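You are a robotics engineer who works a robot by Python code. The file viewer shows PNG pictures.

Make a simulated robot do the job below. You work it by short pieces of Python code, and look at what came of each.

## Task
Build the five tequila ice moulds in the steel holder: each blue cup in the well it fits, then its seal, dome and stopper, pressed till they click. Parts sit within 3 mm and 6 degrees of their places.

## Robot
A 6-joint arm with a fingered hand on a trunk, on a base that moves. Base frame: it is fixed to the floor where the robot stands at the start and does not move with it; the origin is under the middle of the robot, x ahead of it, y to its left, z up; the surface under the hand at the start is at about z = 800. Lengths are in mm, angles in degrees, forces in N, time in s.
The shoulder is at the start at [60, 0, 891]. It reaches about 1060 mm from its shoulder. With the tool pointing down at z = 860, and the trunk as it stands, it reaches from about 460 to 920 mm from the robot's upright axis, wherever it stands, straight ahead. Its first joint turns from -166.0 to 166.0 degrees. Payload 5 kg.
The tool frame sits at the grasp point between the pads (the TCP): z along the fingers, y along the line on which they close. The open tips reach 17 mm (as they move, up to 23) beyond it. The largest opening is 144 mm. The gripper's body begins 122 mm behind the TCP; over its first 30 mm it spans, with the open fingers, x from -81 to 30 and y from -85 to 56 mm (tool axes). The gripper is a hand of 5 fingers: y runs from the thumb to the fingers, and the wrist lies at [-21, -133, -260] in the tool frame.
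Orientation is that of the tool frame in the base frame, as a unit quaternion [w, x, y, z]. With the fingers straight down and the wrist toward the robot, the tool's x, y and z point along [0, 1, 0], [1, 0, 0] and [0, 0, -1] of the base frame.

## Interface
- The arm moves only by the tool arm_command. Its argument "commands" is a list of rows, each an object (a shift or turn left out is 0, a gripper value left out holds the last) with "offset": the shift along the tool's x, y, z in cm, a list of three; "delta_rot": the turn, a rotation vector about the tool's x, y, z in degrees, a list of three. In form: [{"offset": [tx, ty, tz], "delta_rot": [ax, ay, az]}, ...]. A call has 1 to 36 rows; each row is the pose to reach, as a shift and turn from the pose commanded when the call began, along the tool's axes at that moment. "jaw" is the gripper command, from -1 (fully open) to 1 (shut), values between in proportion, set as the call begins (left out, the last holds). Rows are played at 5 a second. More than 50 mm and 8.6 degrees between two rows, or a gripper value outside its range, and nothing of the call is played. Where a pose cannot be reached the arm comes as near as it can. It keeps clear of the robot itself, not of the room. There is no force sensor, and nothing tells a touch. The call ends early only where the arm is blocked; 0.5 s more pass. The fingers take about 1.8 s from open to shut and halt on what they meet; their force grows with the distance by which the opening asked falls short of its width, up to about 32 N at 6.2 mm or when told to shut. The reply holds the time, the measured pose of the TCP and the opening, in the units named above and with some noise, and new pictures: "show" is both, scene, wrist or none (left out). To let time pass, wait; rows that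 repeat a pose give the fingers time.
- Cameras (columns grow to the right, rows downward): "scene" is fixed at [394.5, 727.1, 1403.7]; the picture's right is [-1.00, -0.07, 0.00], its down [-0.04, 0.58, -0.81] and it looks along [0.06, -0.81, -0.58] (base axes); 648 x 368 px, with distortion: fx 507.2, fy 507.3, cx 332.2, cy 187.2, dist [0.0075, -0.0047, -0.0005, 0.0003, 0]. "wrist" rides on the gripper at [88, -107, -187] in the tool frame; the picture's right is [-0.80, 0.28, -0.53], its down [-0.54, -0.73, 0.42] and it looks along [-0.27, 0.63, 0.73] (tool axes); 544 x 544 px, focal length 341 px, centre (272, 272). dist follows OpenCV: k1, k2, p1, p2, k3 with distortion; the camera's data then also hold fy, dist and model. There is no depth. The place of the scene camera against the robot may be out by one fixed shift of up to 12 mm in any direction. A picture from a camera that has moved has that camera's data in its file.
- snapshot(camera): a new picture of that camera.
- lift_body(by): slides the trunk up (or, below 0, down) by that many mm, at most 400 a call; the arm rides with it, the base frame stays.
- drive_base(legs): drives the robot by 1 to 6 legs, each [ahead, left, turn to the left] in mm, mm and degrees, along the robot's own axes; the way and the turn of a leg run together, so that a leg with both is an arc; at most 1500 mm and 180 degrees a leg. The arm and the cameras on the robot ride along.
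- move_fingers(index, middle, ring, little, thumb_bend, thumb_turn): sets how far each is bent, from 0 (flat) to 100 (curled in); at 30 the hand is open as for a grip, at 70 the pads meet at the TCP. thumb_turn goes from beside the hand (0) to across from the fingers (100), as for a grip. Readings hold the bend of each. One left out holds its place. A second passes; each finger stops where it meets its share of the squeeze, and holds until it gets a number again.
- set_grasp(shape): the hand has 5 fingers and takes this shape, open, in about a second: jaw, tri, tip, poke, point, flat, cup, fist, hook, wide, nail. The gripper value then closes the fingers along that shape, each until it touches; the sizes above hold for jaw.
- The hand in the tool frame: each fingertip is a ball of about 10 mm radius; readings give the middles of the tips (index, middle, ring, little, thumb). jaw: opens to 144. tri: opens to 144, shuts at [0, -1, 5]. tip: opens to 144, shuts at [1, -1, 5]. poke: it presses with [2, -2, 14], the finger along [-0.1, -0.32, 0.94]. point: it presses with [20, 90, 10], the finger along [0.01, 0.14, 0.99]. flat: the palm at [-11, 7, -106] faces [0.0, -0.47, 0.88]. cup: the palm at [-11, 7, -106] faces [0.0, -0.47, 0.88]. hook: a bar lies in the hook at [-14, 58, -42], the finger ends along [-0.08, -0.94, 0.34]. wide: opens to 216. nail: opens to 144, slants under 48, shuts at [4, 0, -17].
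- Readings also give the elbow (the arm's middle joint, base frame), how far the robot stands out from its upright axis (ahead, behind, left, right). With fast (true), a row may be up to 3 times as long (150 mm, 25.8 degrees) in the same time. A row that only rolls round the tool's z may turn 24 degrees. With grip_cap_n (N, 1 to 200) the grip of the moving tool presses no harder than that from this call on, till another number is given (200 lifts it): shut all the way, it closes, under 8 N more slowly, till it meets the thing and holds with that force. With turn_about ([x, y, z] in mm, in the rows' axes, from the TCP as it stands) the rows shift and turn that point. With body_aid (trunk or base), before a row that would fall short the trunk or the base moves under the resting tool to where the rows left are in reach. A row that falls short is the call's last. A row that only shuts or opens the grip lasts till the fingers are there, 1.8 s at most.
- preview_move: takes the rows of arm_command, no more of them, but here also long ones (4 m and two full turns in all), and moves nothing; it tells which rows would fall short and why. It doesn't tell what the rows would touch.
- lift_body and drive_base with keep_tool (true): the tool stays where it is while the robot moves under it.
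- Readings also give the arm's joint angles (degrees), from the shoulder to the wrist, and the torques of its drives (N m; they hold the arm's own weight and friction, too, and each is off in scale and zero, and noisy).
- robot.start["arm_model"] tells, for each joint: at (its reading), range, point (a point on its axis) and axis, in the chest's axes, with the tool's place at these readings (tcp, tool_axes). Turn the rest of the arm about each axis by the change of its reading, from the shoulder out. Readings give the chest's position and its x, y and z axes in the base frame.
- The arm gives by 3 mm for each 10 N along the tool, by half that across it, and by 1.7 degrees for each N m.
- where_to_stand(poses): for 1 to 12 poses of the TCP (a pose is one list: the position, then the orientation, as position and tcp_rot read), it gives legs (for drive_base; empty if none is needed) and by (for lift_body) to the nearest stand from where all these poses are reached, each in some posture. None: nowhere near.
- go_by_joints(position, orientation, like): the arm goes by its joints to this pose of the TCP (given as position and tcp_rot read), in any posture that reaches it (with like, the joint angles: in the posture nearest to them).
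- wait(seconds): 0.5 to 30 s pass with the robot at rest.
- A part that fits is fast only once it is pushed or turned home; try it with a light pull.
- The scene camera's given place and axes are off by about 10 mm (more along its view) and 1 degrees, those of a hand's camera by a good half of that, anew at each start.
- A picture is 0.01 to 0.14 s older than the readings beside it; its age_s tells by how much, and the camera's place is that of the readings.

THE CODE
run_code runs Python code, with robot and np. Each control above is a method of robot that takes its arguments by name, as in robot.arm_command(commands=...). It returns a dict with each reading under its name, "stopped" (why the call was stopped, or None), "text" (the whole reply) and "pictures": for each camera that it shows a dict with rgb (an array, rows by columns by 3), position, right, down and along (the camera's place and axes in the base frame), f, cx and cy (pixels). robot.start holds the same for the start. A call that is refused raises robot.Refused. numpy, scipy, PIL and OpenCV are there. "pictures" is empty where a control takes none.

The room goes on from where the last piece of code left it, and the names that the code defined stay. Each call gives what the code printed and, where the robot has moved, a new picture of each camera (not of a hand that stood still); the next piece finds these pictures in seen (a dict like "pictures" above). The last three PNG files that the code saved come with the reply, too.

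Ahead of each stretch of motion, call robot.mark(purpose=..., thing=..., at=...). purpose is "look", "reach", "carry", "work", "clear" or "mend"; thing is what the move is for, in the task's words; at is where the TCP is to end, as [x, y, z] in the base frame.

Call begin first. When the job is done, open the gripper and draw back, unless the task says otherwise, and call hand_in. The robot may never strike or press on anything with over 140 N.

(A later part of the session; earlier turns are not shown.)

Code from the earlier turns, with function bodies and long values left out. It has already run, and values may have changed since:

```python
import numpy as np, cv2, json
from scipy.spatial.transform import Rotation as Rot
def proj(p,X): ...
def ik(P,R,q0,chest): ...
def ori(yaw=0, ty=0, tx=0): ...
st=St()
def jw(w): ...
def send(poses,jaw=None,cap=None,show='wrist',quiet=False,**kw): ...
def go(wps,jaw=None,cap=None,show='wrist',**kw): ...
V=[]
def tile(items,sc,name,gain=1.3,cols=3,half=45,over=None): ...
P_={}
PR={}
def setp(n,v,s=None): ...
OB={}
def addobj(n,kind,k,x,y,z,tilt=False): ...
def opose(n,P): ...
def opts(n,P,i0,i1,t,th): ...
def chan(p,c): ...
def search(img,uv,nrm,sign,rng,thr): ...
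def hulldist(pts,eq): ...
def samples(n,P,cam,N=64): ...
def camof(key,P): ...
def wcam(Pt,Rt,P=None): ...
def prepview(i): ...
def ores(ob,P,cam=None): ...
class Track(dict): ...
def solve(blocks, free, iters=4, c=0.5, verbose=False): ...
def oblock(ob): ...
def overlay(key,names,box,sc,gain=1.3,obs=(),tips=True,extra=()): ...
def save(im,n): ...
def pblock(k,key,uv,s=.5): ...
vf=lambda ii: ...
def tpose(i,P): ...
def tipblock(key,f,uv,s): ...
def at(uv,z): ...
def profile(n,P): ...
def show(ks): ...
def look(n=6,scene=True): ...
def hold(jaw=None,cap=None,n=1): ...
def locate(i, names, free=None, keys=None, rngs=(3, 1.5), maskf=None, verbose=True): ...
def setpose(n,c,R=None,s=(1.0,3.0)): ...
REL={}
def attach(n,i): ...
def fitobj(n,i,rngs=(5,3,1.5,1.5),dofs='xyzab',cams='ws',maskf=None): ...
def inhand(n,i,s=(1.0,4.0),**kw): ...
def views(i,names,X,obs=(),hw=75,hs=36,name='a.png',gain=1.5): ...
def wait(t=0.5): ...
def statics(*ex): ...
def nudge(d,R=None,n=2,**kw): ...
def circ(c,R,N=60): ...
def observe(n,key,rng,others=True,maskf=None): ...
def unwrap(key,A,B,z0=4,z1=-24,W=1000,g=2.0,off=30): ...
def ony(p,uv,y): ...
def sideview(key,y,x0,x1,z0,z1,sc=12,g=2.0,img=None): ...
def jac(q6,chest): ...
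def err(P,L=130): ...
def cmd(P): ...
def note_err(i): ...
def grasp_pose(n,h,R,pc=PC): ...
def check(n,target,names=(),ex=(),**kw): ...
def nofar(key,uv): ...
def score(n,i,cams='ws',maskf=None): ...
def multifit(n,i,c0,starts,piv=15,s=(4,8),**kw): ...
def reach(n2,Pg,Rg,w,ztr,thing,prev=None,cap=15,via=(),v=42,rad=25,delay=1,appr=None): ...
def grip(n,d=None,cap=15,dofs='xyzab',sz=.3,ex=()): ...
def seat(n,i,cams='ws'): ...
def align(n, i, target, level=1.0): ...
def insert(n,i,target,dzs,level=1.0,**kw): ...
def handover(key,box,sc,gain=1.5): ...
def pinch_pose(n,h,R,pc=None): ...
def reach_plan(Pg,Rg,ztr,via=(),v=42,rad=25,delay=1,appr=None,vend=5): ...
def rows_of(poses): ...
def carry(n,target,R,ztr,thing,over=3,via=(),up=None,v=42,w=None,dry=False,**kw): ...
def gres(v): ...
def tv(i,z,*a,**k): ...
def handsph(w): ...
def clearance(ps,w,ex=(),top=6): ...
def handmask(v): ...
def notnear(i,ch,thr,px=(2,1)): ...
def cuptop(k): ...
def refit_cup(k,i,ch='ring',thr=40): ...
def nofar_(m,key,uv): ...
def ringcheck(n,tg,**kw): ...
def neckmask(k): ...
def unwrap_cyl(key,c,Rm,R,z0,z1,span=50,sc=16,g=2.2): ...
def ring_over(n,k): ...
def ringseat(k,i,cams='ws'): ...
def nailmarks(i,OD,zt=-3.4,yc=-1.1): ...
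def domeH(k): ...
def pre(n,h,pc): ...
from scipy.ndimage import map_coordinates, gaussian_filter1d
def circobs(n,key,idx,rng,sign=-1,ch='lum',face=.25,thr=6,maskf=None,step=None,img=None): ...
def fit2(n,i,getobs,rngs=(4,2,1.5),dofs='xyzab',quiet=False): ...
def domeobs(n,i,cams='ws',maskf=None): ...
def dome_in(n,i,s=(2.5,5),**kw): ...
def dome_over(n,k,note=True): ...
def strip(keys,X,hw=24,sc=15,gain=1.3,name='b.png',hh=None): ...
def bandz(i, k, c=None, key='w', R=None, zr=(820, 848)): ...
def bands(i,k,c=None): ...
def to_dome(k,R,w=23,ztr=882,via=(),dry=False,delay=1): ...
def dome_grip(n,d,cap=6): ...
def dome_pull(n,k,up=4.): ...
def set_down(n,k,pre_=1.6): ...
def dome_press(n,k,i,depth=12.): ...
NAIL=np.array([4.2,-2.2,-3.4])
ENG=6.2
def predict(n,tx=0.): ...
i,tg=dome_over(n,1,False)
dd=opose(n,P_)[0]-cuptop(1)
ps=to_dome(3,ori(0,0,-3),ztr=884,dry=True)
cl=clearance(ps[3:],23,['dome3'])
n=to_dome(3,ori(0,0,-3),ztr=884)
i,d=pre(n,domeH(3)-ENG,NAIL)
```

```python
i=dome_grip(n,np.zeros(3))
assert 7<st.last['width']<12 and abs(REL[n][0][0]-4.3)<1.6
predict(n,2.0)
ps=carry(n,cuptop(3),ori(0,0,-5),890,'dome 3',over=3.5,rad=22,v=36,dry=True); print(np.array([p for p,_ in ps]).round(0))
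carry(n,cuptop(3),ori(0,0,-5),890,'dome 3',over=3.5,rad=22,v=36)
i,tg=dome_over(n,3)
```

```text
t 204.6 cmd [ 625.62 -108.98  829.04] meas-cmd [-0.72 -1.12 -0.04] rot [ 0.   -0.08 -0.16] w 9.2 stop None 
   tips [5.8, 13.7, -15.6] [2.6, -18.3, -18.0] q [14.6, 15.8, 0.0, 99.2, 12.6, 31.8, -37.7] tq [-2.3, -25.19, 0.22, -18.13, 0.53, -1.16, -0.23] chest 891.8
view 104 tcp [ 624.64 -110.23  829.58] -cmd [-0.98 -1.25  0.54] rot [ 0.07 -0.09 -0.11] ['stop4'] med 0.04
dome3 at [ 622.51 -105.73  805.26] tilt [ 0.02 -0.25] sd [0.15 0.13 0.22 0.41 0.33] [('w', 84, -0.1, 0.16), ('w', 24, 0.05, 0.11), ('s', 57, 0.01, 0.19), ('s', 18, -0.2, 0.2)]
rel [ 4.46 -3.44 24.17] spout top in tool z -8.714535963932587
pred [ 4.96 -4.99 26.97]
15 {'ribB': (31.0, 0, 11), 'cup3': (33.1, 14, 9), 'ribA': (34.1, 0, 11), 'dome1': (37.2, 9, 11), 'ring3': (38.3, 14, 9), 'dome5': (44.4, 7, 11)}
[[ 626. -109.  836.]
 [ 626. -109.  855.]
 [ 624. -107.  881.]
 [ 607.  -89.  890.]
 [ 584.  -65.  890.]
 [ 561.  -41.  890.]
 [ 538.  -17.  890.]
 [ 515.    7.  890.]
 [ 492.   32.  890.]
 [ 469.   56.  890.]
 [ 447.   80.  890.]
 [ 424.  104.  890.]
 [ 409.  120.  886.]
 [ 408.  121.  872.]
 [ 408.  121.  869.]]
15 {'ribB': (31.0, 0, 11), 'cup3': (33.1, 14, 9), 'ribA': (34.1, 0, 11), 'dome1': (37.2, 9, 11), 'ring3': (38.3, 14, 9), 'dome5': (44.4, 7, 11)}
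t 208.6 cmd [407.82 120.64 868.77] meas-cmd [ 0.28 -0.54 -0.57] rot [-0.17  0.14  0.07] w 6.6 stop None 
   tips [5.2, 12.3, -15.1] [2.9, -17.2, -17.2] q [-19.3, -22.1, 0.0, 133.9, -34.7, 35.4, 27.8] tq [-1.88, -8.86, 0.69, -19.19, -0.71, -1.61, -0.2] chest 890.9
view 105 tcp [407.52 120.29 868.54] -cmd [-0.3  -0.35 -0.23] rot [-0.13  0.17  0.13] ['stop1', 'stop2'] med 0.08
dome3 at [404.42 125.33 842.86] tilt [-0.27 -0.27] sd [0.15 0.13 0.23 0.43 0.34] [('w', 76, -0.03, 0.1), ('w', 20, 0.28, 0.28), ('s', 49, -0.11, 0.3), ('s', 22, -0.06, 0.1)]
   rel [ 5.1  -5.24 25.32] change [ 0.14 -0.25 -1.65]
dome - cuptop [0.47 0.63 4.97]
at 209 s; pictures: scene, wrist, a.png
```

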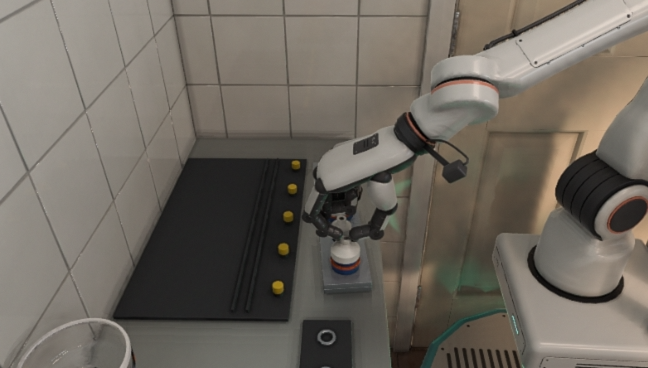

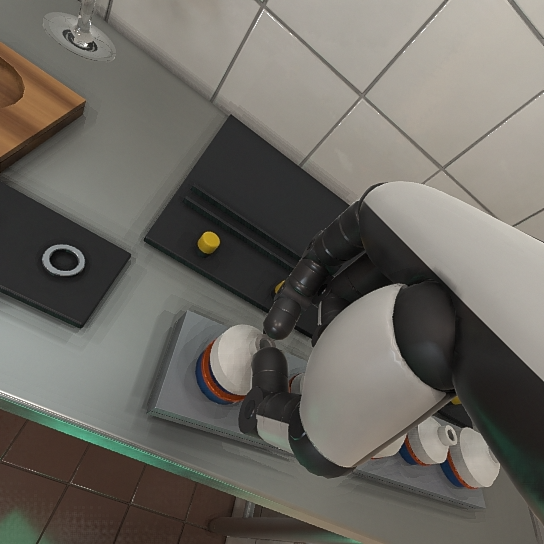

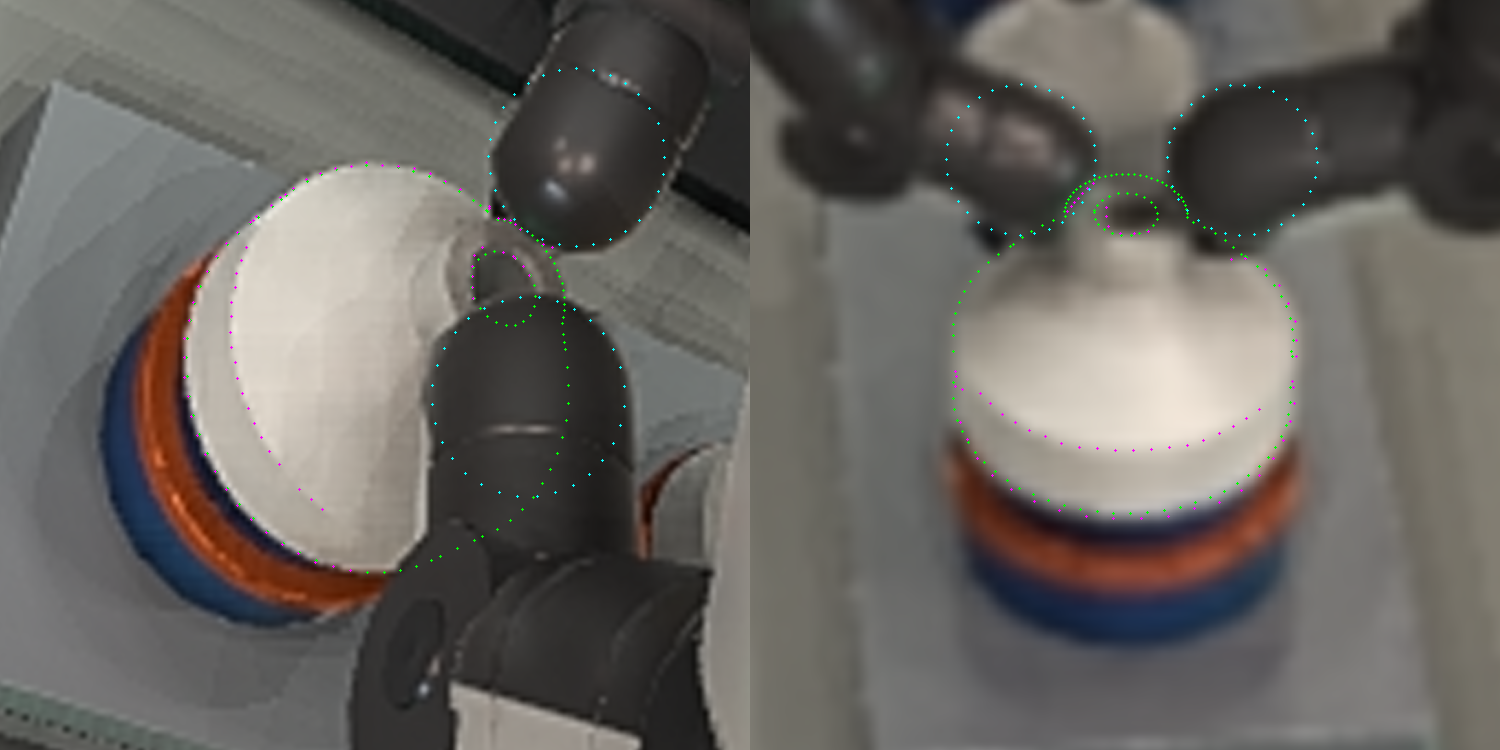

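```python
robot.mark(purpose='carry',thing='dome 3',at=[float(x) for x in st.P+tg-opose(n,P_)[0]-[0,0,3]])
insert(n,i,tg,(2.5,0.3,-3),level=0)
i,tg=dome_over(n,3,False)
dd=opose(n,P_)[0]-tg
if dd[2]<-2 and np.hypot(P_[n+'.a'],P_[n+'.b'])<3:
    i=dome_press(n,3,i); dd=opose(n,P_)[0]-tg
    if abs(dd[2]+5.3)<.7 and np.hypot(P_[n+'.a'],P_[n+'.b'])<2.5: i=dome_pull(n,3)
```

```text
t 209.5 cmd [407.35 120.01 860.8 ] meas-cmd [0.95 0.69 1.7 ] rot [-0.08  0.06  0.08] w 6.6 stop None 
   tips [5.2, 12.3, -15.1] [2.9, -17.2, -17.2] q [-19.2, -21.8, 0.0, 134.7, -35.3, 34.1, 29.2] tq [-2.16, -9.51, 0.63, -18.43, -0.89, -1.6, -0.18] chest 890.9
view 106 tcp [407.29 119.88 861.11] -cmd [-0.06 -0.13  0.3 ] rot [-0.13  0.14  0.15] ['stop1'] med 0.08
dome3 at [404.39 124.63 834.98] tilt [-0.42  0.  ] sd [0.17 0.14 0.26 0.46 0.35] [('w', 72, -0.03, 0.1), ('w', 22, 0.14, 0.18), ('s', 42, 0.11, 0.14), ('s', 23, -0.0, 0.1)]
   rel [ 4.82 -5.09 25.77] change [-0.28  0.15  0.45]
dome - cuptop [ 0.44 -0.07 -2.9 ]
t 211.0 cmd [406.35 120.63 846.41] meas-cmd [ 1.05 -0.73 11.19] rot [ 0.24 -0.6   0.17] w 10.9 stop None 
   tips [5.3, 13.3, -16.4] [2.8, -16.4, -19.2] q [-19.2, -21.8, 0.0, 135.7, -35.8, 32.3, 30.8] tq [-2.81, 0.8, 0.6, -6.95, -0.07, 0.57, -0.48] chest 891.2
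view 107 tcp [406.98 119.82 856.45] -cmd [ 0.63 -0.81 10.05] rot [ 0.23 -0.57  0.22] ['stop1'] med 0.06
dome3 at [404.24 124.54 832.29] tilt [-0.29 -0.26] sd [0.18 0.14 0.26 0.46 0.32] [('w', 75, -0.03, 0.11), ('w', 21, 0.1, 0.12), ('s', 41, 0.06, 0.14), ('s', 22, -0.01, 0.1)]
   rel [ 4.63 -5.06 23.8 ] change [-0.19  0.03 -1.97]
dome - cuptop [ 0.29 -0.16 -5.6 ]
107  | w: seal/cup edge 826.5 dome edge 832.4 gap 5.9 | s: seal/cup edge 826.5 dome edge 832.1 gap 5.6
t 212.0 cmd [406.91 119.83 862.41] meas-cmd [ 0.49  0.37 -0.11] rot [-0.17  0.14  0.24] w 6.5 stop None 
   tips [4.8, 12.3, -15.5] [2.8, -16.5, -18.0] q [-19.2, -22.0, 0.0, 134.8, -35.2, 34.3, 29.0] tq [-2.59, -8.62, 0.47, -19.78, -0.88, -1.58, -0.16] chest 892.3
view 108 tcp [406.18 119.53 862.24] -cmd [-0.73 -0.3  -0.17] rot [-0.16  0.13  0.18] ['stop1', 'stop2'] med 0.1
dome3 at [404.32 123.88 834.96] tilt [-1.11 -0.89] sd [0.18 0.14 0.27 0.45 0.34] [('w', 79, -0.04, 0.12), ('w', 22, 0.1, 0.1), ('s', 39, -0.11, 0.13), ('s', 21, -0.09, 0.09)]
   rel [ 4.43 -4.15 27.02] change [-0.2   0.91  3.21]
dome - cuptop [ 0.37 -0.82 -2.93]
108  | w: seal/cup edge 828.9 dome edge 834.5 gap 5.6 | s: seal/cup edge 828.4 dome edge 834.2 gap 5.8
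at 212 s; pictures: scene, wrist, a.png
```

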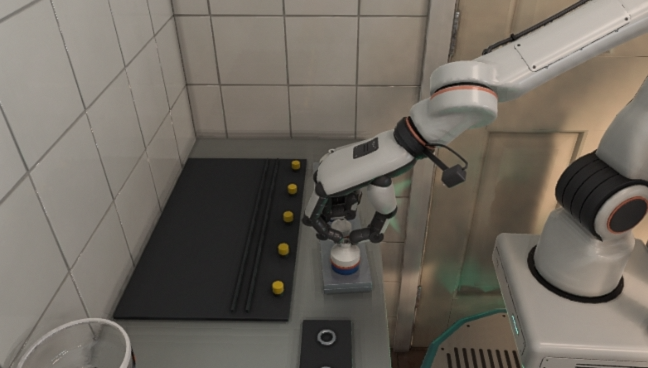

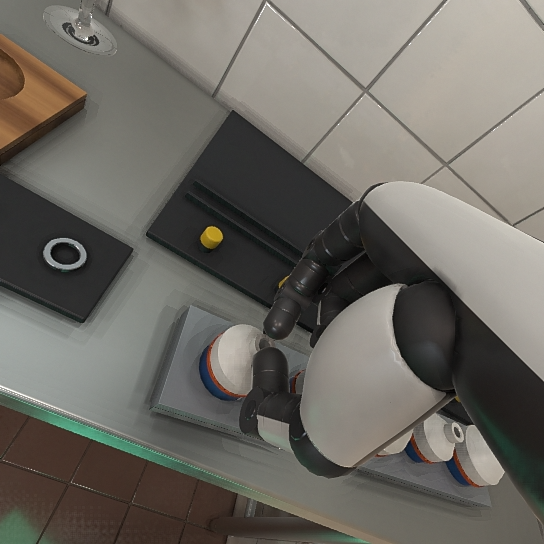

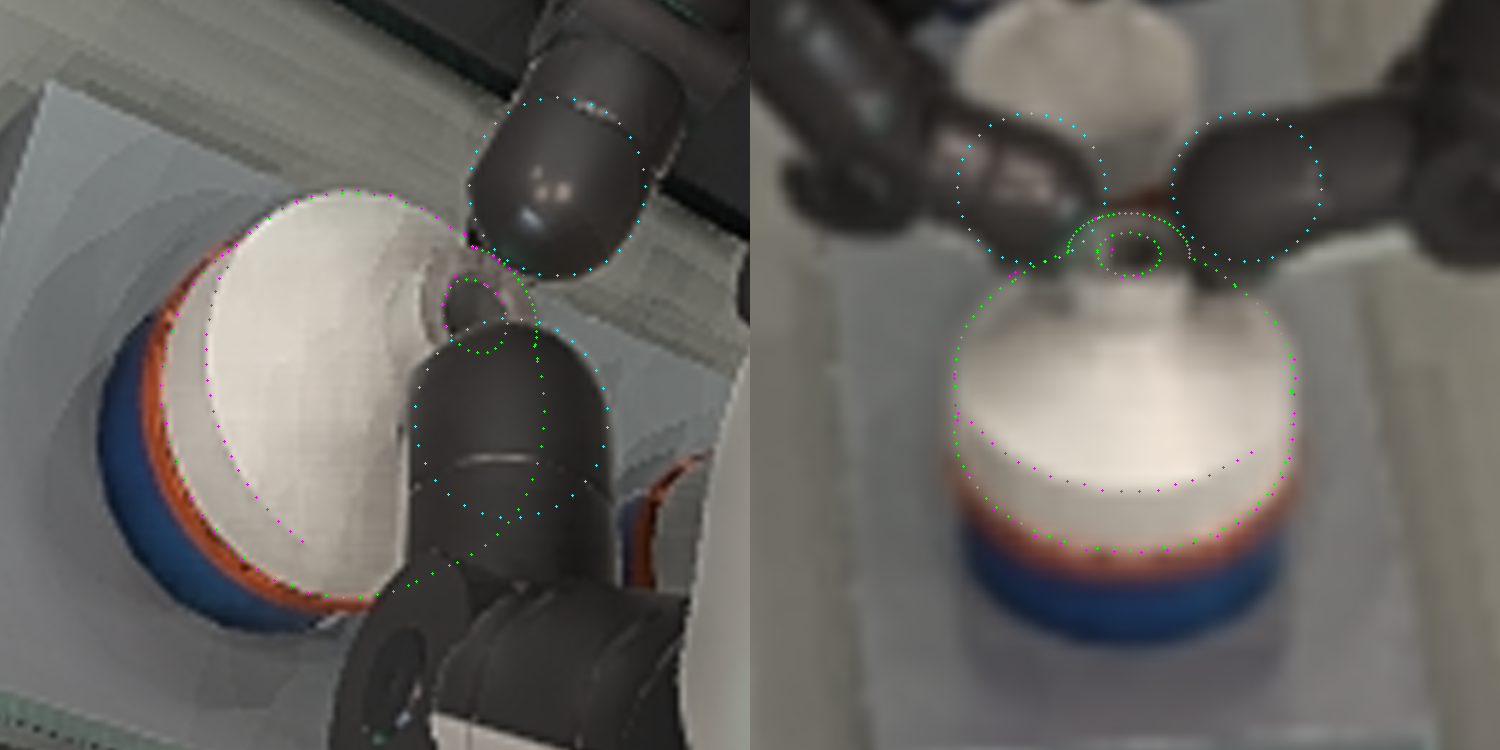

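```python
st.free=st.free+[0,0,1.0]
i=set_down(n,3); dome_in(n,i); dd=opose(n,P_)[0]-cuptop(3); print('dome - cuptop',dd); OB[n]['placed']=True; OB[n]['hide']=True
setpose(n,cuptop(3)-[0,0,5.3],None,(.5,1))
NS=np.array([4.4,-2.2,-3.4]); ENS=5.3; RS=ori(0,0,-4)
def to_stop(j,R=RS,w=22,ztr=880,dry=False,delay=1,via=()):
    n='stop%d'%j; Pg=cmd(opose(n,P_)[0]-[0,0,ENS]-R@NS)
    ps=reach_plan(Pg,R,ztr,via=via,v=40,rad=22,delay=delay)
    cl=clearance(ps[delay+2:],w,[n]); print(len(ps),cl)
    if dry: return ps
    assert min(v[0] for v in cl.values())>6
    robot.mark(purpose='reach',thing='stopper %d'%j,at=[float(x) for x in Pg]); send(ps,jaw=jw(w),cap=10); return n
ps=to_stop(1,ztr=876,dry=True); print(np.array([p for p,_ in ps]).round(0))
q=np.delete(np.array(st.last['joint angles']),2)
for j in range(1,6):
    q,e=ik(opose('stop%d'%j,P_)[0]-[0,0,ENS]-RS@NS,RS,q,np.array(st.last['chest position'])); print(j,q.round(0),round(e,2))
assert abs(dd[2]+5)<1
n=to_stop(1,ztr=876)
i=look(12); views(i,[n],opose(n,P_)[0]-[0,0,6],hw=50,hs=24,gain=1.6)
```

```text
t 212.9 cmd [406.91 119.83 857.81] meas-cmd [-0.11 -1.53  3.49] rot [-0.09  0.06  0.24] w 6.7 stop None 
   tips [5.0, 11.3, -15.0] [2.8, -16.5, -18.0] q [-19.1, -21.9, 0.0, 135.2, -35.3, 33.6, 29.4] tq [-1.82, -6.47, 0.34, -16.31, -0.57, -1.11, -0.32] chest 892.4
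view 109 tcp [406.27 118.84 860.14] -cmd [-0.64 -0.99  2.34] rot [-0.06  0.07  0.24] ['stop1', 'stop2'] med 0.09
dome3 at [404.1  123.27 832.56] tilt [-0.16 -0.  ] sd [0.15 0.14 0.23 0.46 0.35] [('w', 75, -0.05, 0.12), ('w', 21, 0.09, 0.1), ('s', 46, -0.06, 0.14), ('s', 22, -0.11, 0.11)]
   rel [ 4.46 -4.52 27.29] change [ 0.03 -0.36  0.28]
dome - cuptop [ 0.15 -1.43 -5.33]
10 {'dome3': (13.2, 0, 9), 'ribA': (13.8, 6, 1), 'holder': (18.1, 6, 11), 'ribB': (19.2, 6, 2), 'stop2': (38.0, 6, 23), 'cup3': (39.9, 0, 9)}
[[407. 120. 858.]
 [407. 120. 865.]
 [412. 123. 876.]
 [435. 136. 876.]
 [464. 153. 876.]
 [493. 170. 876.]
 [509. 179. 860.]
 [509. 179. 836.]
 [509. 179. 821.]
 [509. 179. 817.]]
1 [-22.   1. 120. -44.  28.  44.] 0.0
2 [-10.  -2. 123. -27.  22.  22.] 0.0
3 [  2.  -2. 124.  -0.  20. -12.] 0.0
4 [ 15.   0. 121.  22.  24. -43.] 0.0
5 [ 26.   5. 115.  31.  31. -64.] 0.0
10 {'dome3': (13.2, 0, 9), 'ribA': (13.8, 6, 1), 'holder': (18.1, 6, 11), 'ribB': (19.2, 6, 2), 'stop2': (38.0, 6, 23), 'cup3': (39.9, 0, 9)}
t 216.2 cmd [509.06 179.26 817.12] meas-cmd [-0.66  0.04  0.38] rot [ 0.08 -0.13  0.08] w 22.3 stop None 
   tips [3.8, 21.4, -16.3] [2.2, -22.7, -17.4] q [-22.0, 0.6, 0.0, 120.2, -43.3, 28.2, 43.3] tq [-1.57, -18.57, 1.17, -17.34, -0.93, -1.15, -0.2] chest 892.4
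at 216 s; pictures: scene, wrist, a.png
```

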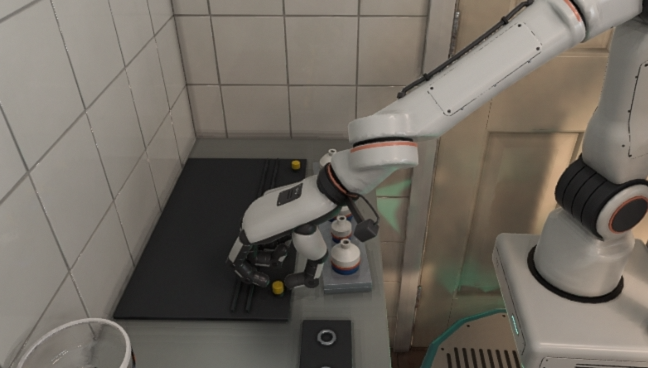

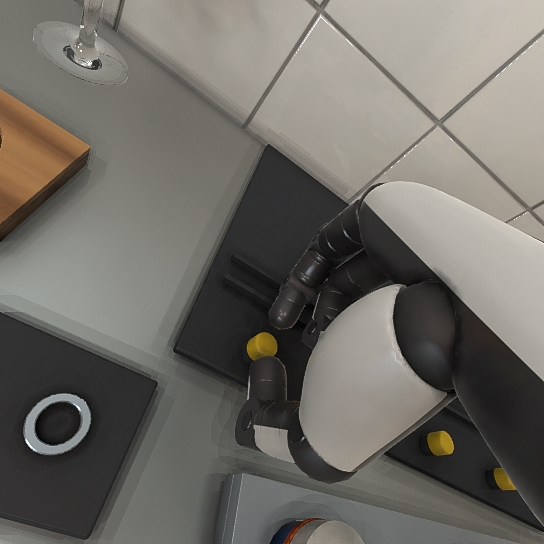

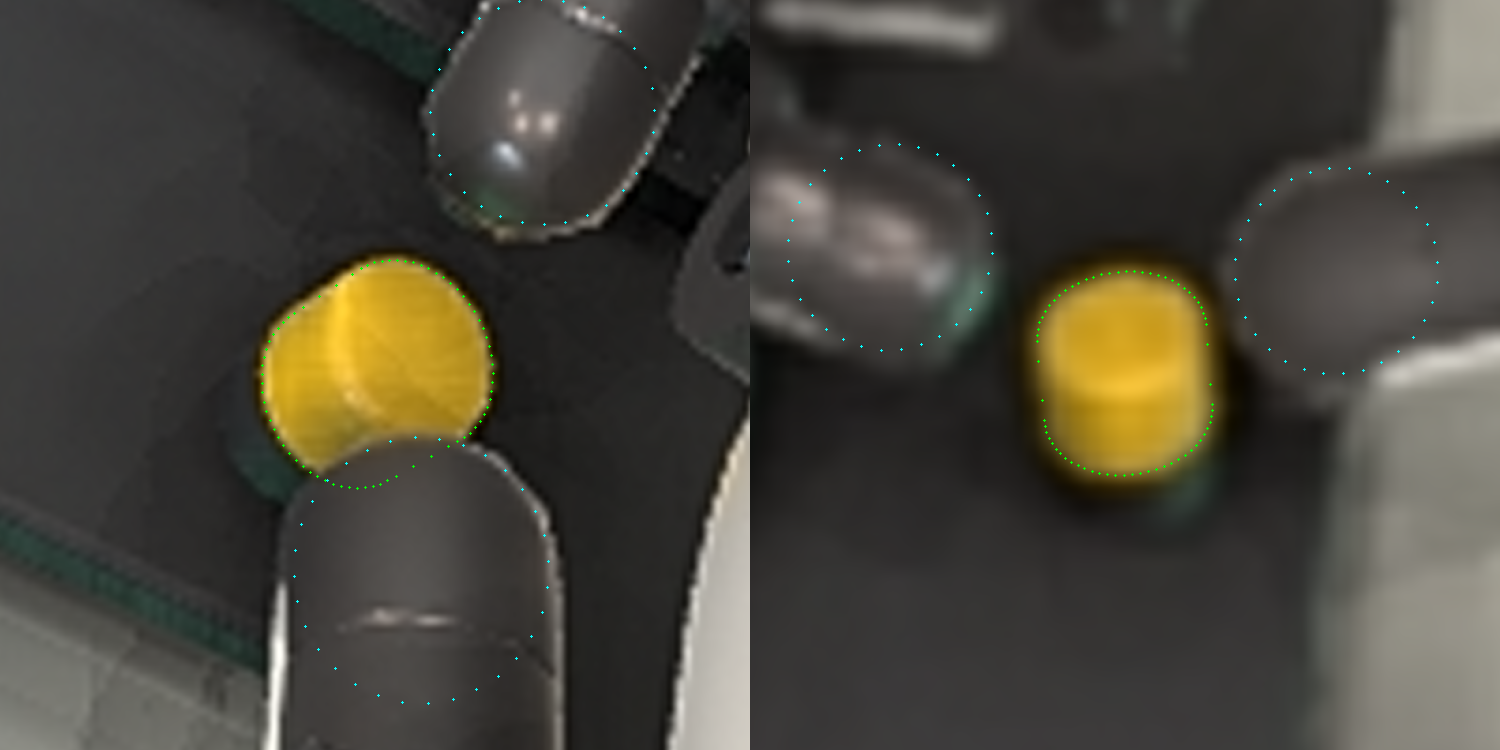

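```python
def stop_pre(n,i):
    locate(i,statics()); note_err(i)
    Pt,Rt=tpose(i,P_); d=opose(n,P_)[0]-[0,0,ENS]-Rt@NS-Pt; print('shift wanted',d,'tool',Rt.T@d); return d
print(statics())
d=stop_pre(n,i)
# the moulds as the scene camera saw them with the hand away
for k in (4,2,5,1):
    m='dome%d'%k; setpose(m,cuptop(k)-[0,0,5.3],None,(1,2)); PR[m+'.z']=(832.55,.3); fit2(m,103,domeobs(m,103,cams='s'),rngs=(3,2)); print('   vs cup',opose(m,P_)[0]-cuptop(k))
views(103,['dome1','dome2','dome4','dome5'],np.array([428,-40,850.]),hw=75,hs=55,gain=1.1)
```

```text
['stop1', 'stop2', 'stop3', 'stop4', 'stop5']
view 110 tcp [508.28 178.62 816.9 ] -cmd [-0.78 -0.63 -0.22] rot [ 0.12 -0.12  0.1 ] ['stop1', 'stop3', 'stop4'] med 0.09
shift wanted [ 0.22  0.65 -0.28] tool [0.65 0.2  0.29]
dome4 at [ 442.58 -148.5   832.47] tilt [ 0.23 -0.04] sd [0.26 0.56 0.27 0.77 0.68] [('s', 91, 0.11, 0.16), ('s', 22, -0.03, 0.11)]
   vs cup [-0.54  0.47 -5.4 ]
dome2 at [433.22 -80.46 832.53] tilt [ 1.02 -0.2 ] sd [0.27 0.54 0.28 0.95 0.82] [('s', 74, 0.08, 0.13), ('s', 18, -0.09, 0.14)]
   vs cup [-0.21  0.11 -5.35]
dome5 at [422.83 -12.1  832.59] tilt [-0.91 -0.09] sd [0.23 0.5  0.28 0.66 0.56] [('s', 85, 0.0, 0.12), ('s', 25, -0.03, 0.12)]
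   vs cup [-0.94 -0.19 -5.3 ]
dome1 at [413.98  55.94 832.56] tilt [-0.4 -0.3] sd [0.24 0.45 0.28 0.92 0.84] [('s', 92, 0.06, 0.12), ('s', 16, -0.02, 0.09)]
   vs cup [ 0.77 -0.14 -5.31]
at 216 s; pictures: a.png
```

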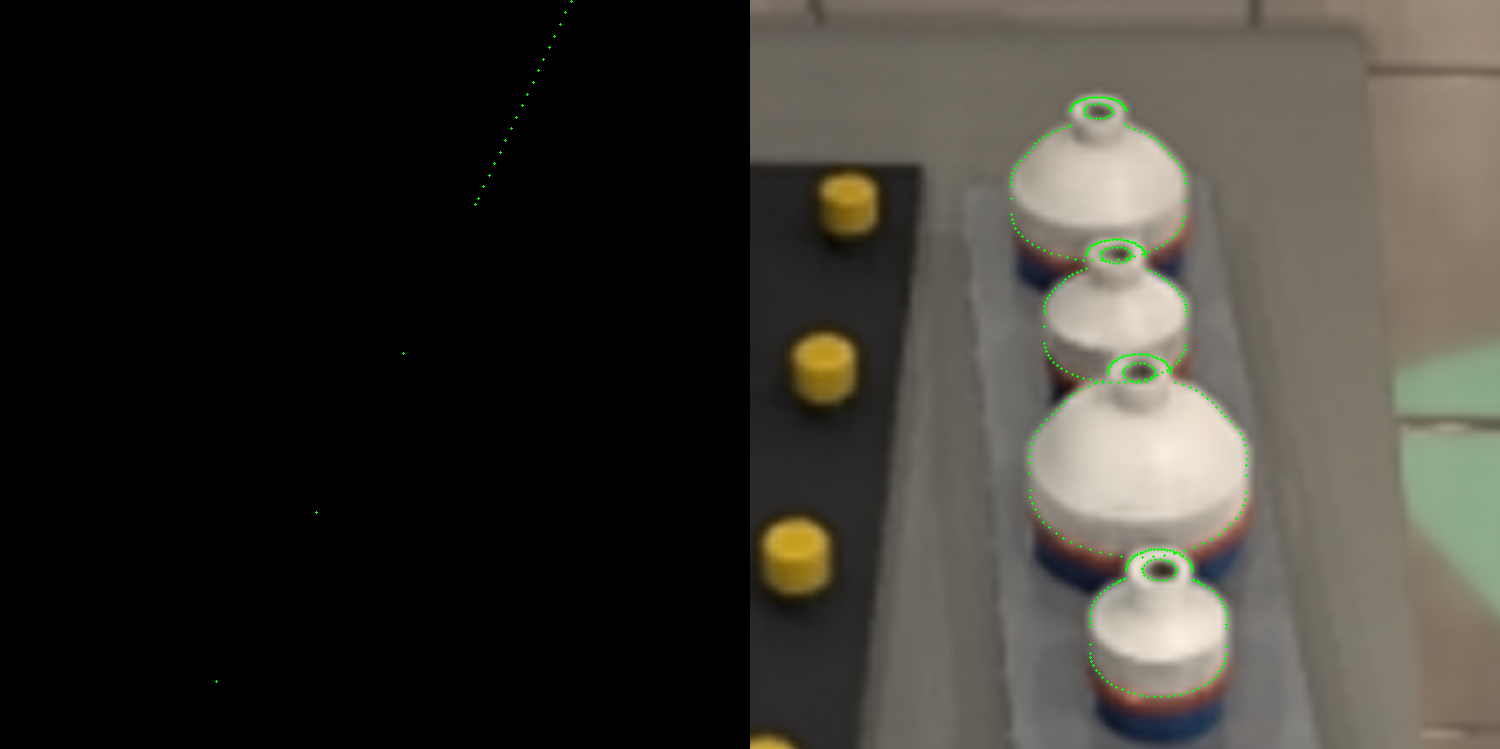

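```python
def stopobs(n,i,cams='ws',maskf=None):
    return lambda rng:[observe(n,(i,c),rng if c=='w' else max(1.,rng*.5),maskf=maskf) for c in cams]
def stop_grip(n,d,cap=5):
    if np.linalg.norm(d)>.9: send([(st.P+d,st.R)],quiet=True)
    hold(jaw=1,cap=cap)
    i=look(12)
    try: locate(i,statics(n))
    except Exception as e: print('no statics',e)
    c,R=opose(n,P_); setpose(n,c,None,(1,3.)); ob=fit2(n,i,stopobs(n,i),rngs=(3,2,1.5)); attach(n,i); print('rel',REL[n][0])
    views(i,[n],c-[0,0,6],ob,hw=50,hs=24,gain=1.4); return i
i=stop_grip(n,d)
```

```text
t 217.5 cmd [509.06 179.26 817.12] meas-cmd [-0.76 -0.16  0.88] rot [ 0.16 -0.05  0.09] w 10.1 stop None 
   tips [5.4, 12.9, -16.8] [2.9, -17.2, -18.5] q [-22.0, 0.5, 0.0, 120.2, -43.3, 28.3, 43.3] tq [-2.54, -17.8, 0.6, -17.74, -0.61, -1.26, -0.28] chest 892.4
view 111 tcp [508.1  178.37 817.28] -cmd [-0.95 -0.89  0.17] rot [ 0.11 -0.1   0.12] ['stop3', 'stop4'] med 0.1
stop1 at [505.98 184.28 825.08] tilt [-0.   -0.43] sd [0.34 0.29 0.39 1.82 2.12] [('w', 48, 0.01, 0.11), ('s', 37, 0.22, 0.22)]
rel [ 5.93 -1.55 -7.92]
at 217 s; pictures: scene, wrist, a.png
```

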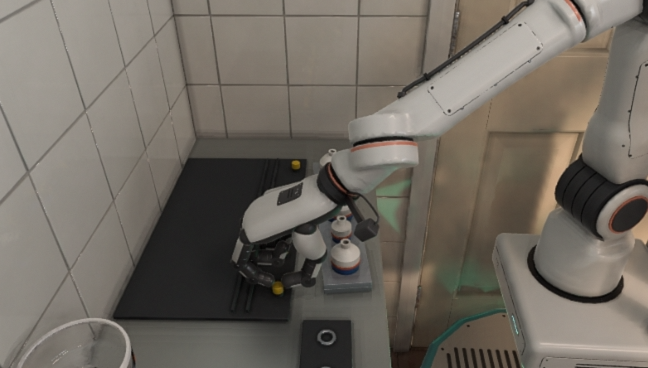

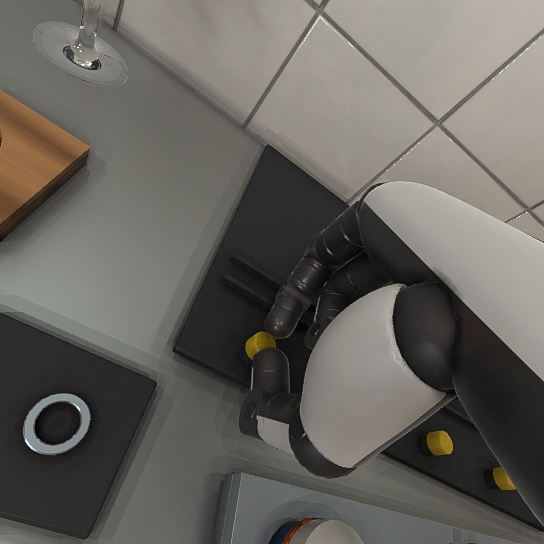

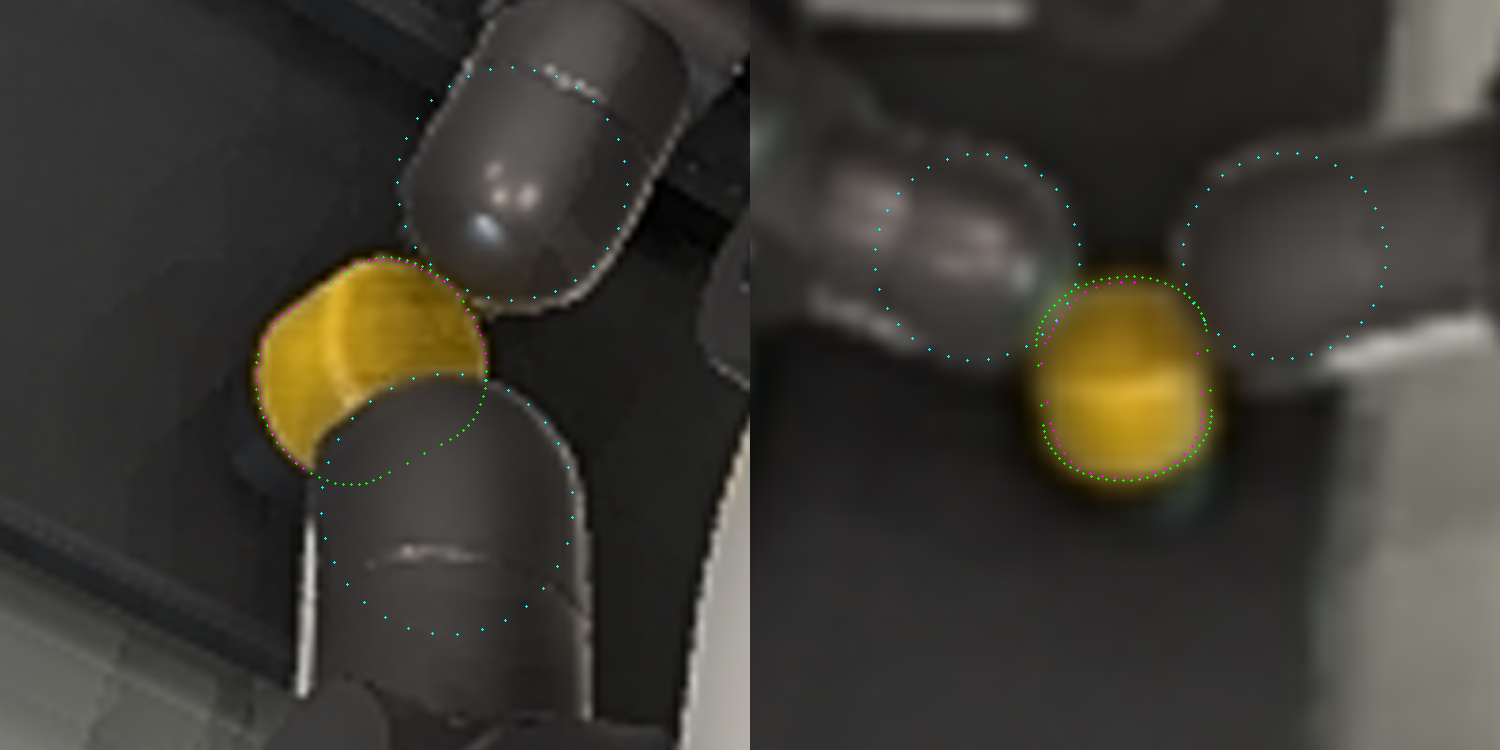

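```python
def spout(k):
    c,R=opose('dome%d'%k,P_); return c+R@np.array([0,0,domeH(k)])
m='dome3'; setpose(m,np.array([404.1,123.8,832.55]),None,(.7,.5)); PR[m+'.z']=(832.55,.15); fit2(m,i,domeobs(m,i,cams='s'),rngs=(3,2))
SL=19.7
def predict_s(n):
    r=REL[n][0]; REL[n]=(np.array([r[0]+.3,r[1]-.4,-5.9]),REL[n][1])
predict_s(n)
ps=carry(n,spout(3)+[0,0,SL],RS,884,'stopper 1',over=4.5,rad=22,v=34,dry=True); print(np.array([p for p,_ in ps]).round(0))
carry(n,spout(3)+[0,0,SL],RS,884,'stopper 1',over=4.5,rad=22,v=34)
i=look(16); locate(i,statics(n)); note_err(i)
def stop_in(n,i,s=(2,6),**kw):
    Pt,Rt=tpose(i,P_); r0=REL[n][0].copy(); setpose(n,Pt+Rt@REL[n][0],Rt@REL[n][1],s); ob=fit2(n,i,stopobs(n,i,**kw),rngs=(5,3,2,1.5)); attach(n,i); print('   rel',REL[n][0],'change',REL[n][0]-r0); return ob
ob=stop_in(n,i)
views(i,[n,'dome3'],spout(3)+[0,0,8],ob,hw=50,hs=22,gain=1.2)
```

```text
dome3 at [403.98 123.55 832.57] tilt [ 0.06 -0.1 ] sd [0.19 0.27 0.15 0.42 0.39] [('s', 83, -0.02, 0.09), ('s', 24, -0.09, 0.09)]
9 {'dome3': (21.4, 8, 9), 'ribA': (22.4, 0, 1), 'holder': (27.7, 0, 11), 'ribB': (28.3, 0, 2), 'stop2': (44.4, 0, 23), 'ring3': (46.6, 0, 11)}
[[509. 179. 825.]
 [509. 179. 844.]
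 [507. 178. 873.]
 [489. 167. 887.]
 [461. 151. 891.]
 [434. 134. 895.]
 [411. 120. 898.]
 [407. 118. 888.]
 [407. 118. 884.]]
9 {'dome3': (21.4, 8, 9), 'ribA': (22.4, 0, 1), 'holder': (27.7, 0, 11), 'ribB': (28.3, 0, 2), 'stop2': (44.4, 0, 23), 'ring3': (46.6, 0, 11)}
t 219.9 cmd [407.29 118.01 883.96] meas-cmd [ 1.21 -1.61  0.54] rot [-0.25  0.03  0.23] w 6.4 stop None 
   tips [5.1, 13.2, -15.6] [3.3, -16.0, -18.2] q [-18.7, -22.5, 0.0, 131.7, -32.6, 38.9, 23.2] tq [-1.77, -8.65, 0.69, -19.05, -0.78, -1.63, -0.19] chest 892.4
view 112 tcp [407.23 116.9  883.53] -cmd [-0.06 -1.11 -0.43] rot [-0.21  0.06  0.19] ['stop2'] med 0.05
stop1 at [405.5  123.83 888.71] tilt [-4.82 -4.2 ] sd [0.35 0.31 0.32 2.   2.78] [('w', 45, 0.02, 0.11), ('s', 41, 0.19, 0.24)]
   rel [ 6.92 -1.34 -5.32] change [0.68 0.6  0.58]
at 220 s; pictures: scene, wrist, a.png
```

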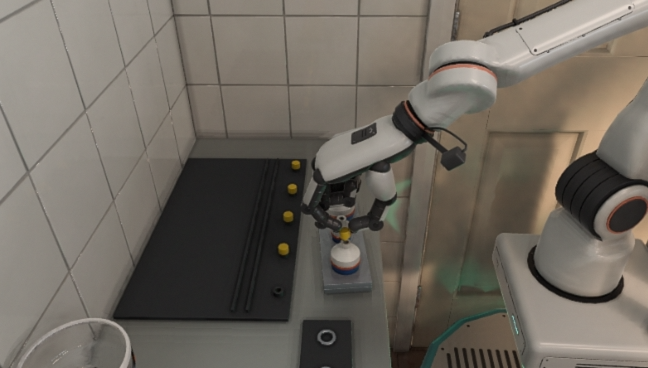

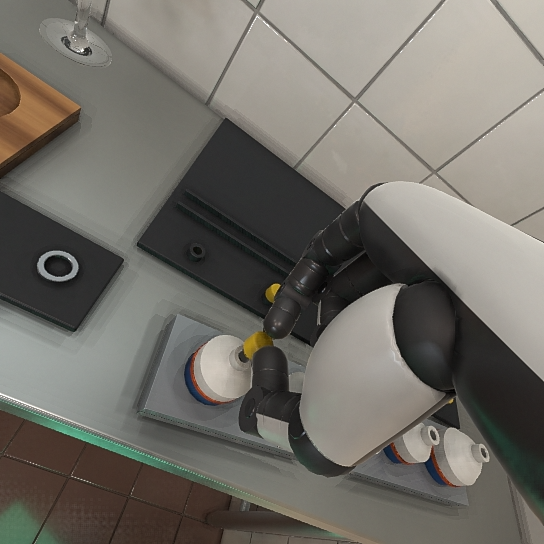

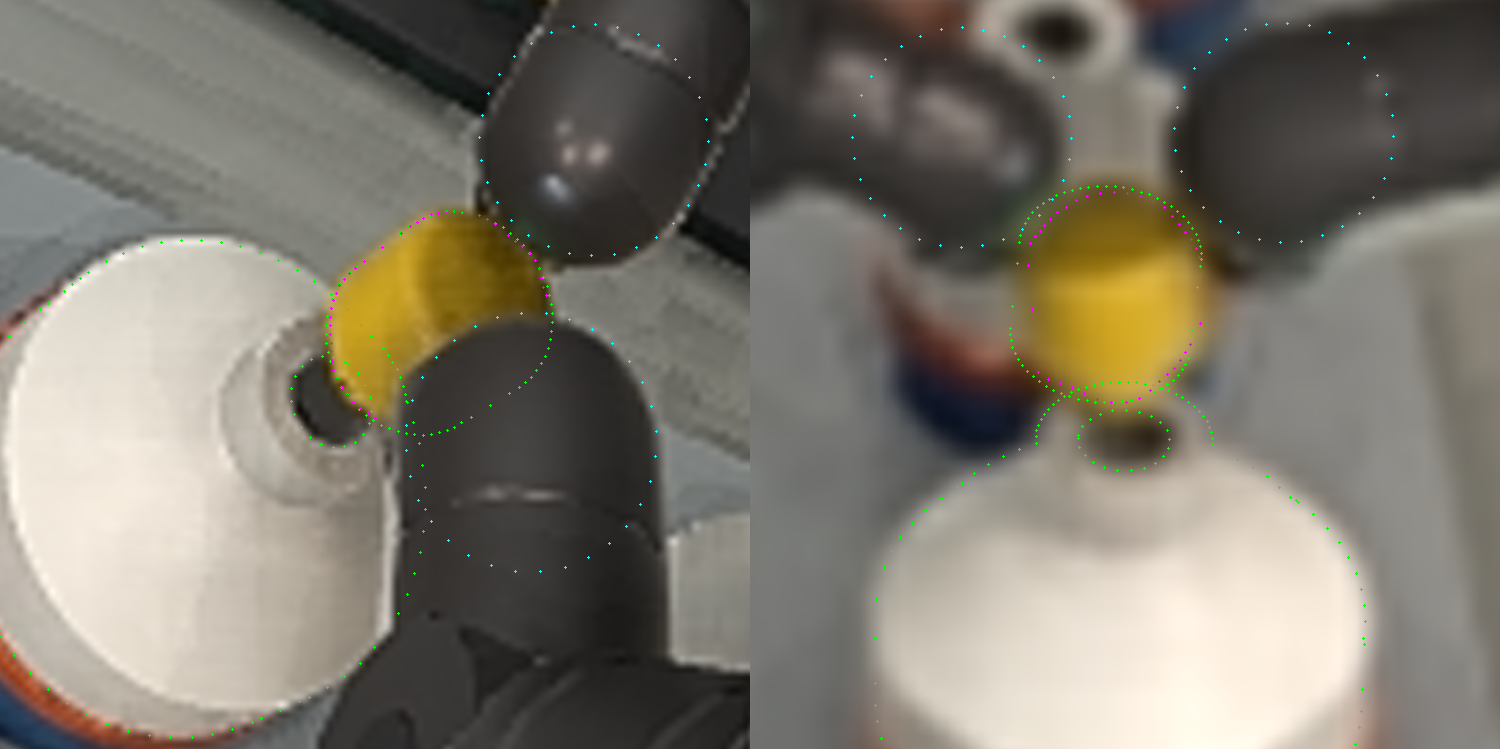

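```python
from PIL import Image
def zoom(key,X,hw,size=500,gain=1.3):
    u=proj(camof(key,P_),X)[0]; return overlay(key,[],(u[0]-hw,u[1]-hw,u[0]+hw,u[1]+hw),size/(2*hw),gain,tips=False)[:size-2,:size-2]
c=opose(n,P_)[0]; c0=np.array([506.06,183.66,825.16])
top=np.hstack([zoom((110,'w'),c0-[0,0,7],24,gain=1.5),zoom((111,'w'),c0-[0,0,7],24,gain=1.5),zoom((112,'w'),c-[0,0,7],24,gain=1.4)])
bot=np.hstack([zoom((111,'s'),c0-[0,0,9],12,gain=1.4),zoom((112,'s'),c-[0,0,11],12,gain=1.4),zoom((112,'w'),c0-[0,0,14],20,gain=4)])
Image.fromarray(np.vstack([top,bot])).save('b.png')
```

```text
at 220 s; pictures: b.png
```

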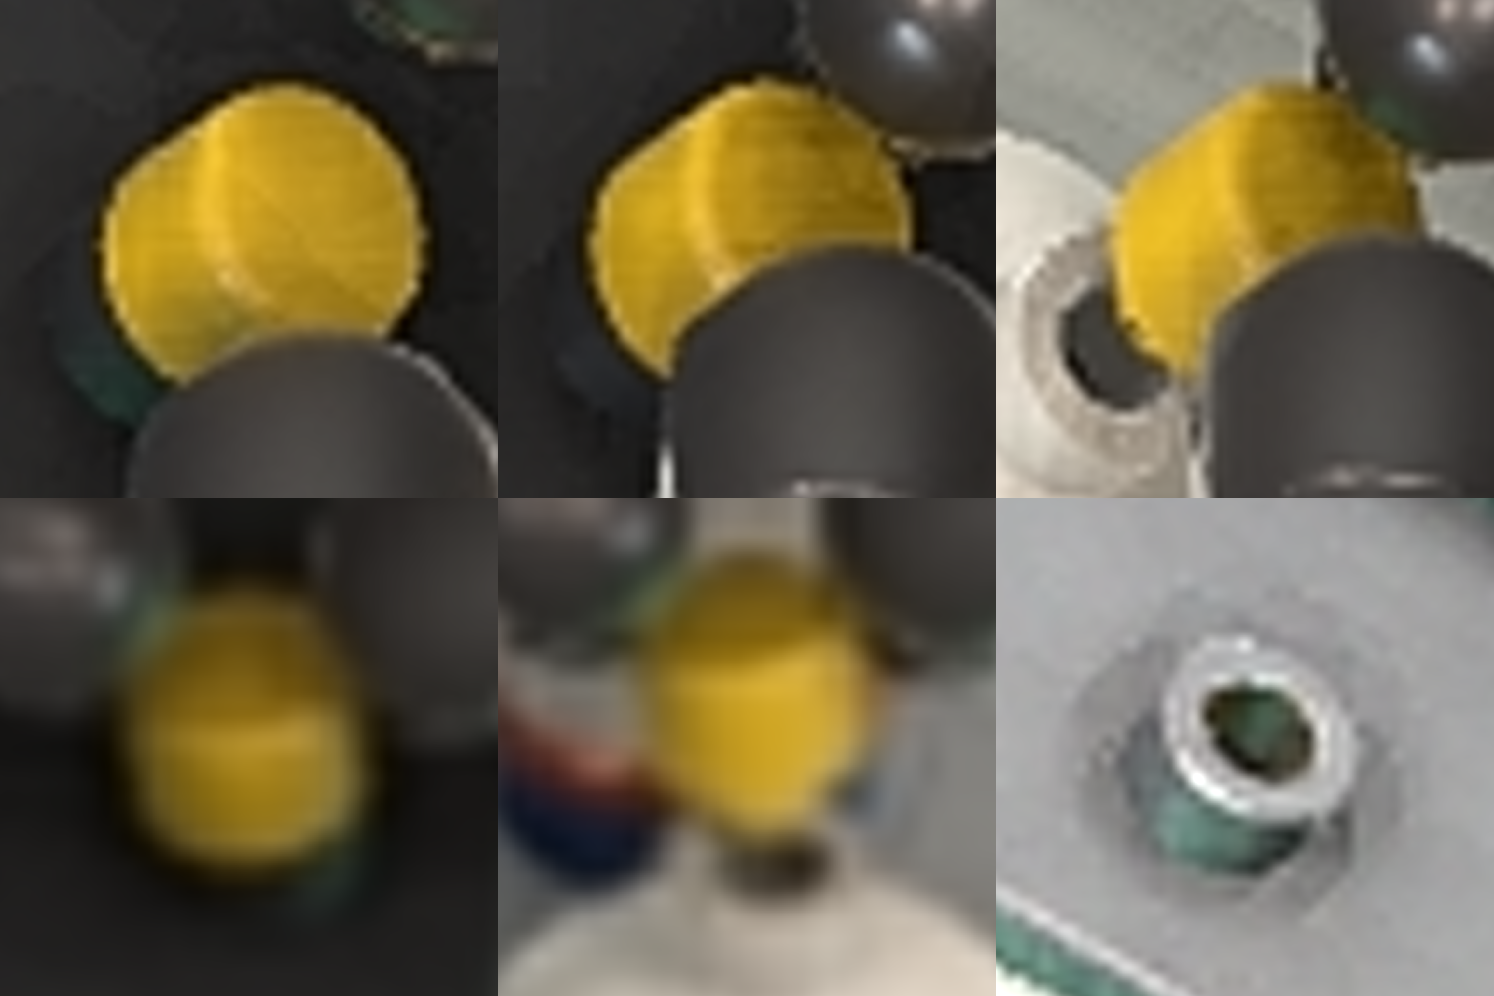

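```python
from scipy.optimize import least_squares
KR,KH=P_['s_R'],P_['s_h']; KB={'w':.9,'s':.9}; STEM=[3.8,8.]
def kpts(p,Q): return p[:3]+Q@Rot.from_rotvec(np.radians([p[3],p[4],0])).as_matrix().T
def kfeat(p,cam,c):
    v=cam['position']-p[:3]; v=Rot.from_rotvec(np.radians([p[3],p[4],0])).as_matrix().T@v; a0=np.arctan2(v[1],v[0]); F=[]
    stp=7 if c=='w' else 15
    def arc(r,z,angs,kind):
        for a in a0+np.radians(angs): F.append((kind,np.array([r*np.cos(a),r*np.sin(a),z]),np.array([-np.sin(a),np.cos(a),0]),np.array([np.cos(a),np.sin(a),0])))
    arc(KR,-KH,np.arange(-77,78,stp) if c=='w' else [-75,-60,60,75],'bot'); arc(KR-.25,-.25,180+np.arange(-70,71,stp) if c=='w' else 180+np.arange(-30,31,stp),'far'); arc(KR-KB[c],0,np.arange(-56,57,stp) if c=='w' else np.arange(-45,46,stp),'crease')
    for sg in (-1,1):
        a=a0+sg*np.radians(88)
        for z in np.arange(-KH+.8,-1,1.1 if c=='w' else 2.2): F.append(('side',np.array([KR*np.cos(a),KR*np.sin(a),z]),np.array([0,0,1.]),np.array([np.cos(a),np.sin(a),0])))
    return F
def kedges(p,key,rng,kinds=('bot','far','crease','side')):
    cam=camof(key,P_); c=key[1]; im=np.asarray(V[key[0]][c]['rgb'],np.float32); out=[]; s=np.arange(-rng-2.5,rng+2.51,.1)
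    hm=handmask(V[key[0]]) if c=='w' else None
    for kind,Q,t,o in kfeat(p,cam,c):
        if kind not in kinds: continue
        u=proj(cam,kpts(p,np.array([Q,Q+.1*t,Q+.1*o]))); tn=u[1]-u[0]; tn/=np.linalg.norm(tn); nn=np.array([tn[1],-tn[0]]); nn*=np.sign(nn@(u[2]-u[0]))
        if hm is not None and hm[int(round(u[0,1])),int(round(u[0,0]))]: continue
        pts=u[0]+s[:,None]*nn
        pr=np.mean([np.stack([map_coordinates(im[...,j],[pts[:,1]+e*tn[1],pts[:,0]+e*tn[0]],order=3 if False else 1) for j in range(3)],1) for e in(-.5,0,.5)],0)
        g=gaussian_filter1d(pr,5,axis=0,order=1,mode='nearest')*10
        if kind=='crease': m=g@np.array([.6,.5,0])
        else:
            yl=g@np.array([.5,.4,-.9]); m=np.linalg.norm(g,axis=1)*(yl<0)
        m[:25]=m[-25:]=0; j=m.argmax()
        if j<=25 or j>=len(s)-26 or m[j]<(7 if kind=='crease' else 14): continue
        ins=pr[j-18]; ou=pr[j+18]
        if ins[2]>.55*ins[0]: continue
        if kind=='crease' and ou[2]>.6*ou[0]: continue
        out.append((key,kind,Q,u[0]+s[j]*nn,nn,m[j]))
    return out
KBIAS={}
def kres(p,E):
    r=np.zeros(len(E))
    for key in set(e[0] for e in E):
        I=[j for j,e in enumerate(E) if e[0]==key]; uv=proj(camof(key,P_),kpts(p,np.array([E[j][2] for j in I])))
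        r[I]=[(uv[a]-E[j][3])@E[j][4]+KBIAS.get((key[1],E[j][1]),0) for a,j in enumerate(I)]
    return r
def kfit(p0,i,s0=(1.5,1.5,1.5,8,8),rngs=(2.5,1.5,1.2),cams='ws',quiet=False):
    p=np.array(p0,float)
    for rng in rngs:
        E=[e for c in cams for e in kedges(p,(i,c),rng if c=='w' else max(1,rng*.55))]
        w=np.array([1/.25 if e[0][1]=='w' else 1/.3 for e in E])
        o=least_squares(lambda q:np.r_[kres(q,E)*w,(q-p0)/np.array(s0)],p,loss='soft_l1'); p=o.x
    C=np.linalg.inv(o.jac.T@o.jac); r=kres(p,E)
    Jt=np.array([[1,0,0,0,-SL*.01745],[0,1,0,SL*.01745,0]])
    if not quiet: print('knob',p,'sd',np.sqrt(np.diag(C)),'tip',kpts(p,np.array([[0,0,-SL]]))[0],'sd',np.sqrt(np.diag(Jt@C@Jt.T)),'\n   ',{c+k:(len(I),round(float(np.median(r[I])),2),round(float(r[I].std()),2)) for c in cams for k in ('bot','far','crease','side') for I in [[j for j,e in enumerate(E) if e[0][1]==c and e[1]==k]] if I})
    return p,E
def kshow(p,E,i,k=None,name='a.png'):
    ims=[]
    for c,hw in (('w',30),('s',15)):
        key=(i,c); cam=camof(key,P_); u=proj(cam,p[:3]-[0,0,11])[0]; box=(u[0]-hw,u[1]-hw,u[0]+hw,u[1]+hw); sc=700/(2*hw); im=np.ascontiguousarray(overlay(key,[],box,sc,1.25,tips=False)[:698,:698])
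        def dots(uv,col):
            for q in uv: cv2.circle(im,(int((q[0]-box[0])*sc),int((q[1]-box[1])*sc)),2,col,-1)
        dots(proj(cam,kpts(p,np.array([f[1] for f in kfeat(p,cam,c)]))),(0,255,0)); dots([e[3] for e in E if e[0]==key],(255,0,255))
        dots(proj(cam,kpts(p,circ(np.array([0,0,-SL]),STEM[0],24))),(255,0,0))
        if k: dots(proj(cam,circ(spout(k),4.27,24)),(0,255,255)); dots(proj(cam,circ(spout(k),8.24,40)),(0,255,255))
        ims.append(im)
    Image.fromarray(np.hstack(ims)).save(name)
p1,E1=kfit(np.array([505.98,184.1,825.16,0,0]),111,s0=(.3,.3,.1,.5,.5)); kshow(p1,E1,111,name='b.png')
p,E=kfit(np.r_[opose(n,P_)[0],0,0],112); kshow(p,E,112,3); print(spout(3))
```

```text
knob [506.32 183.82 825.31   4.     0.3 ] sd [0.13 0.1  0.17 0.53 0.52] tip [506.21 185.19 805.66] sd [0.18 0.16] 
    {'wbot': (17, -0.31, 0.26), 'wfar': (15, -0.19, 0.26), 'wcrease': (9, 0.19, 0.1), 'wside': (9, -0.31, 0.3), 'sbot': (4, -0.0, 0.19), 'sfar': (5, 0.0, 0.07), 'screase': (6, 0.3, 0.08), 'sside': (10, 0.15, 0.14)}
knob [405.26 124.05 890.24  -2.98  -0.94] sd [0.31 0.21 0.27 1.53 2.45] tip [405.58 123.02 870.57] sd [0.61 0.36] 
    {'wbot': (15, -0.02, 0.26), 'wfar': (11, -0.09, 0.28), 'wside': (9, 0.03, 0.04), 'sbot': (3, 0.18, 0.18), 'sfar': (5, -0.09, 0.29), 'screase': (2, 0.79, 0.05), 'sside': (9, 0.28, 0.2)}
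[403.92 123.51 865.46]
at 220 s; pictures: b.png, a.png
```

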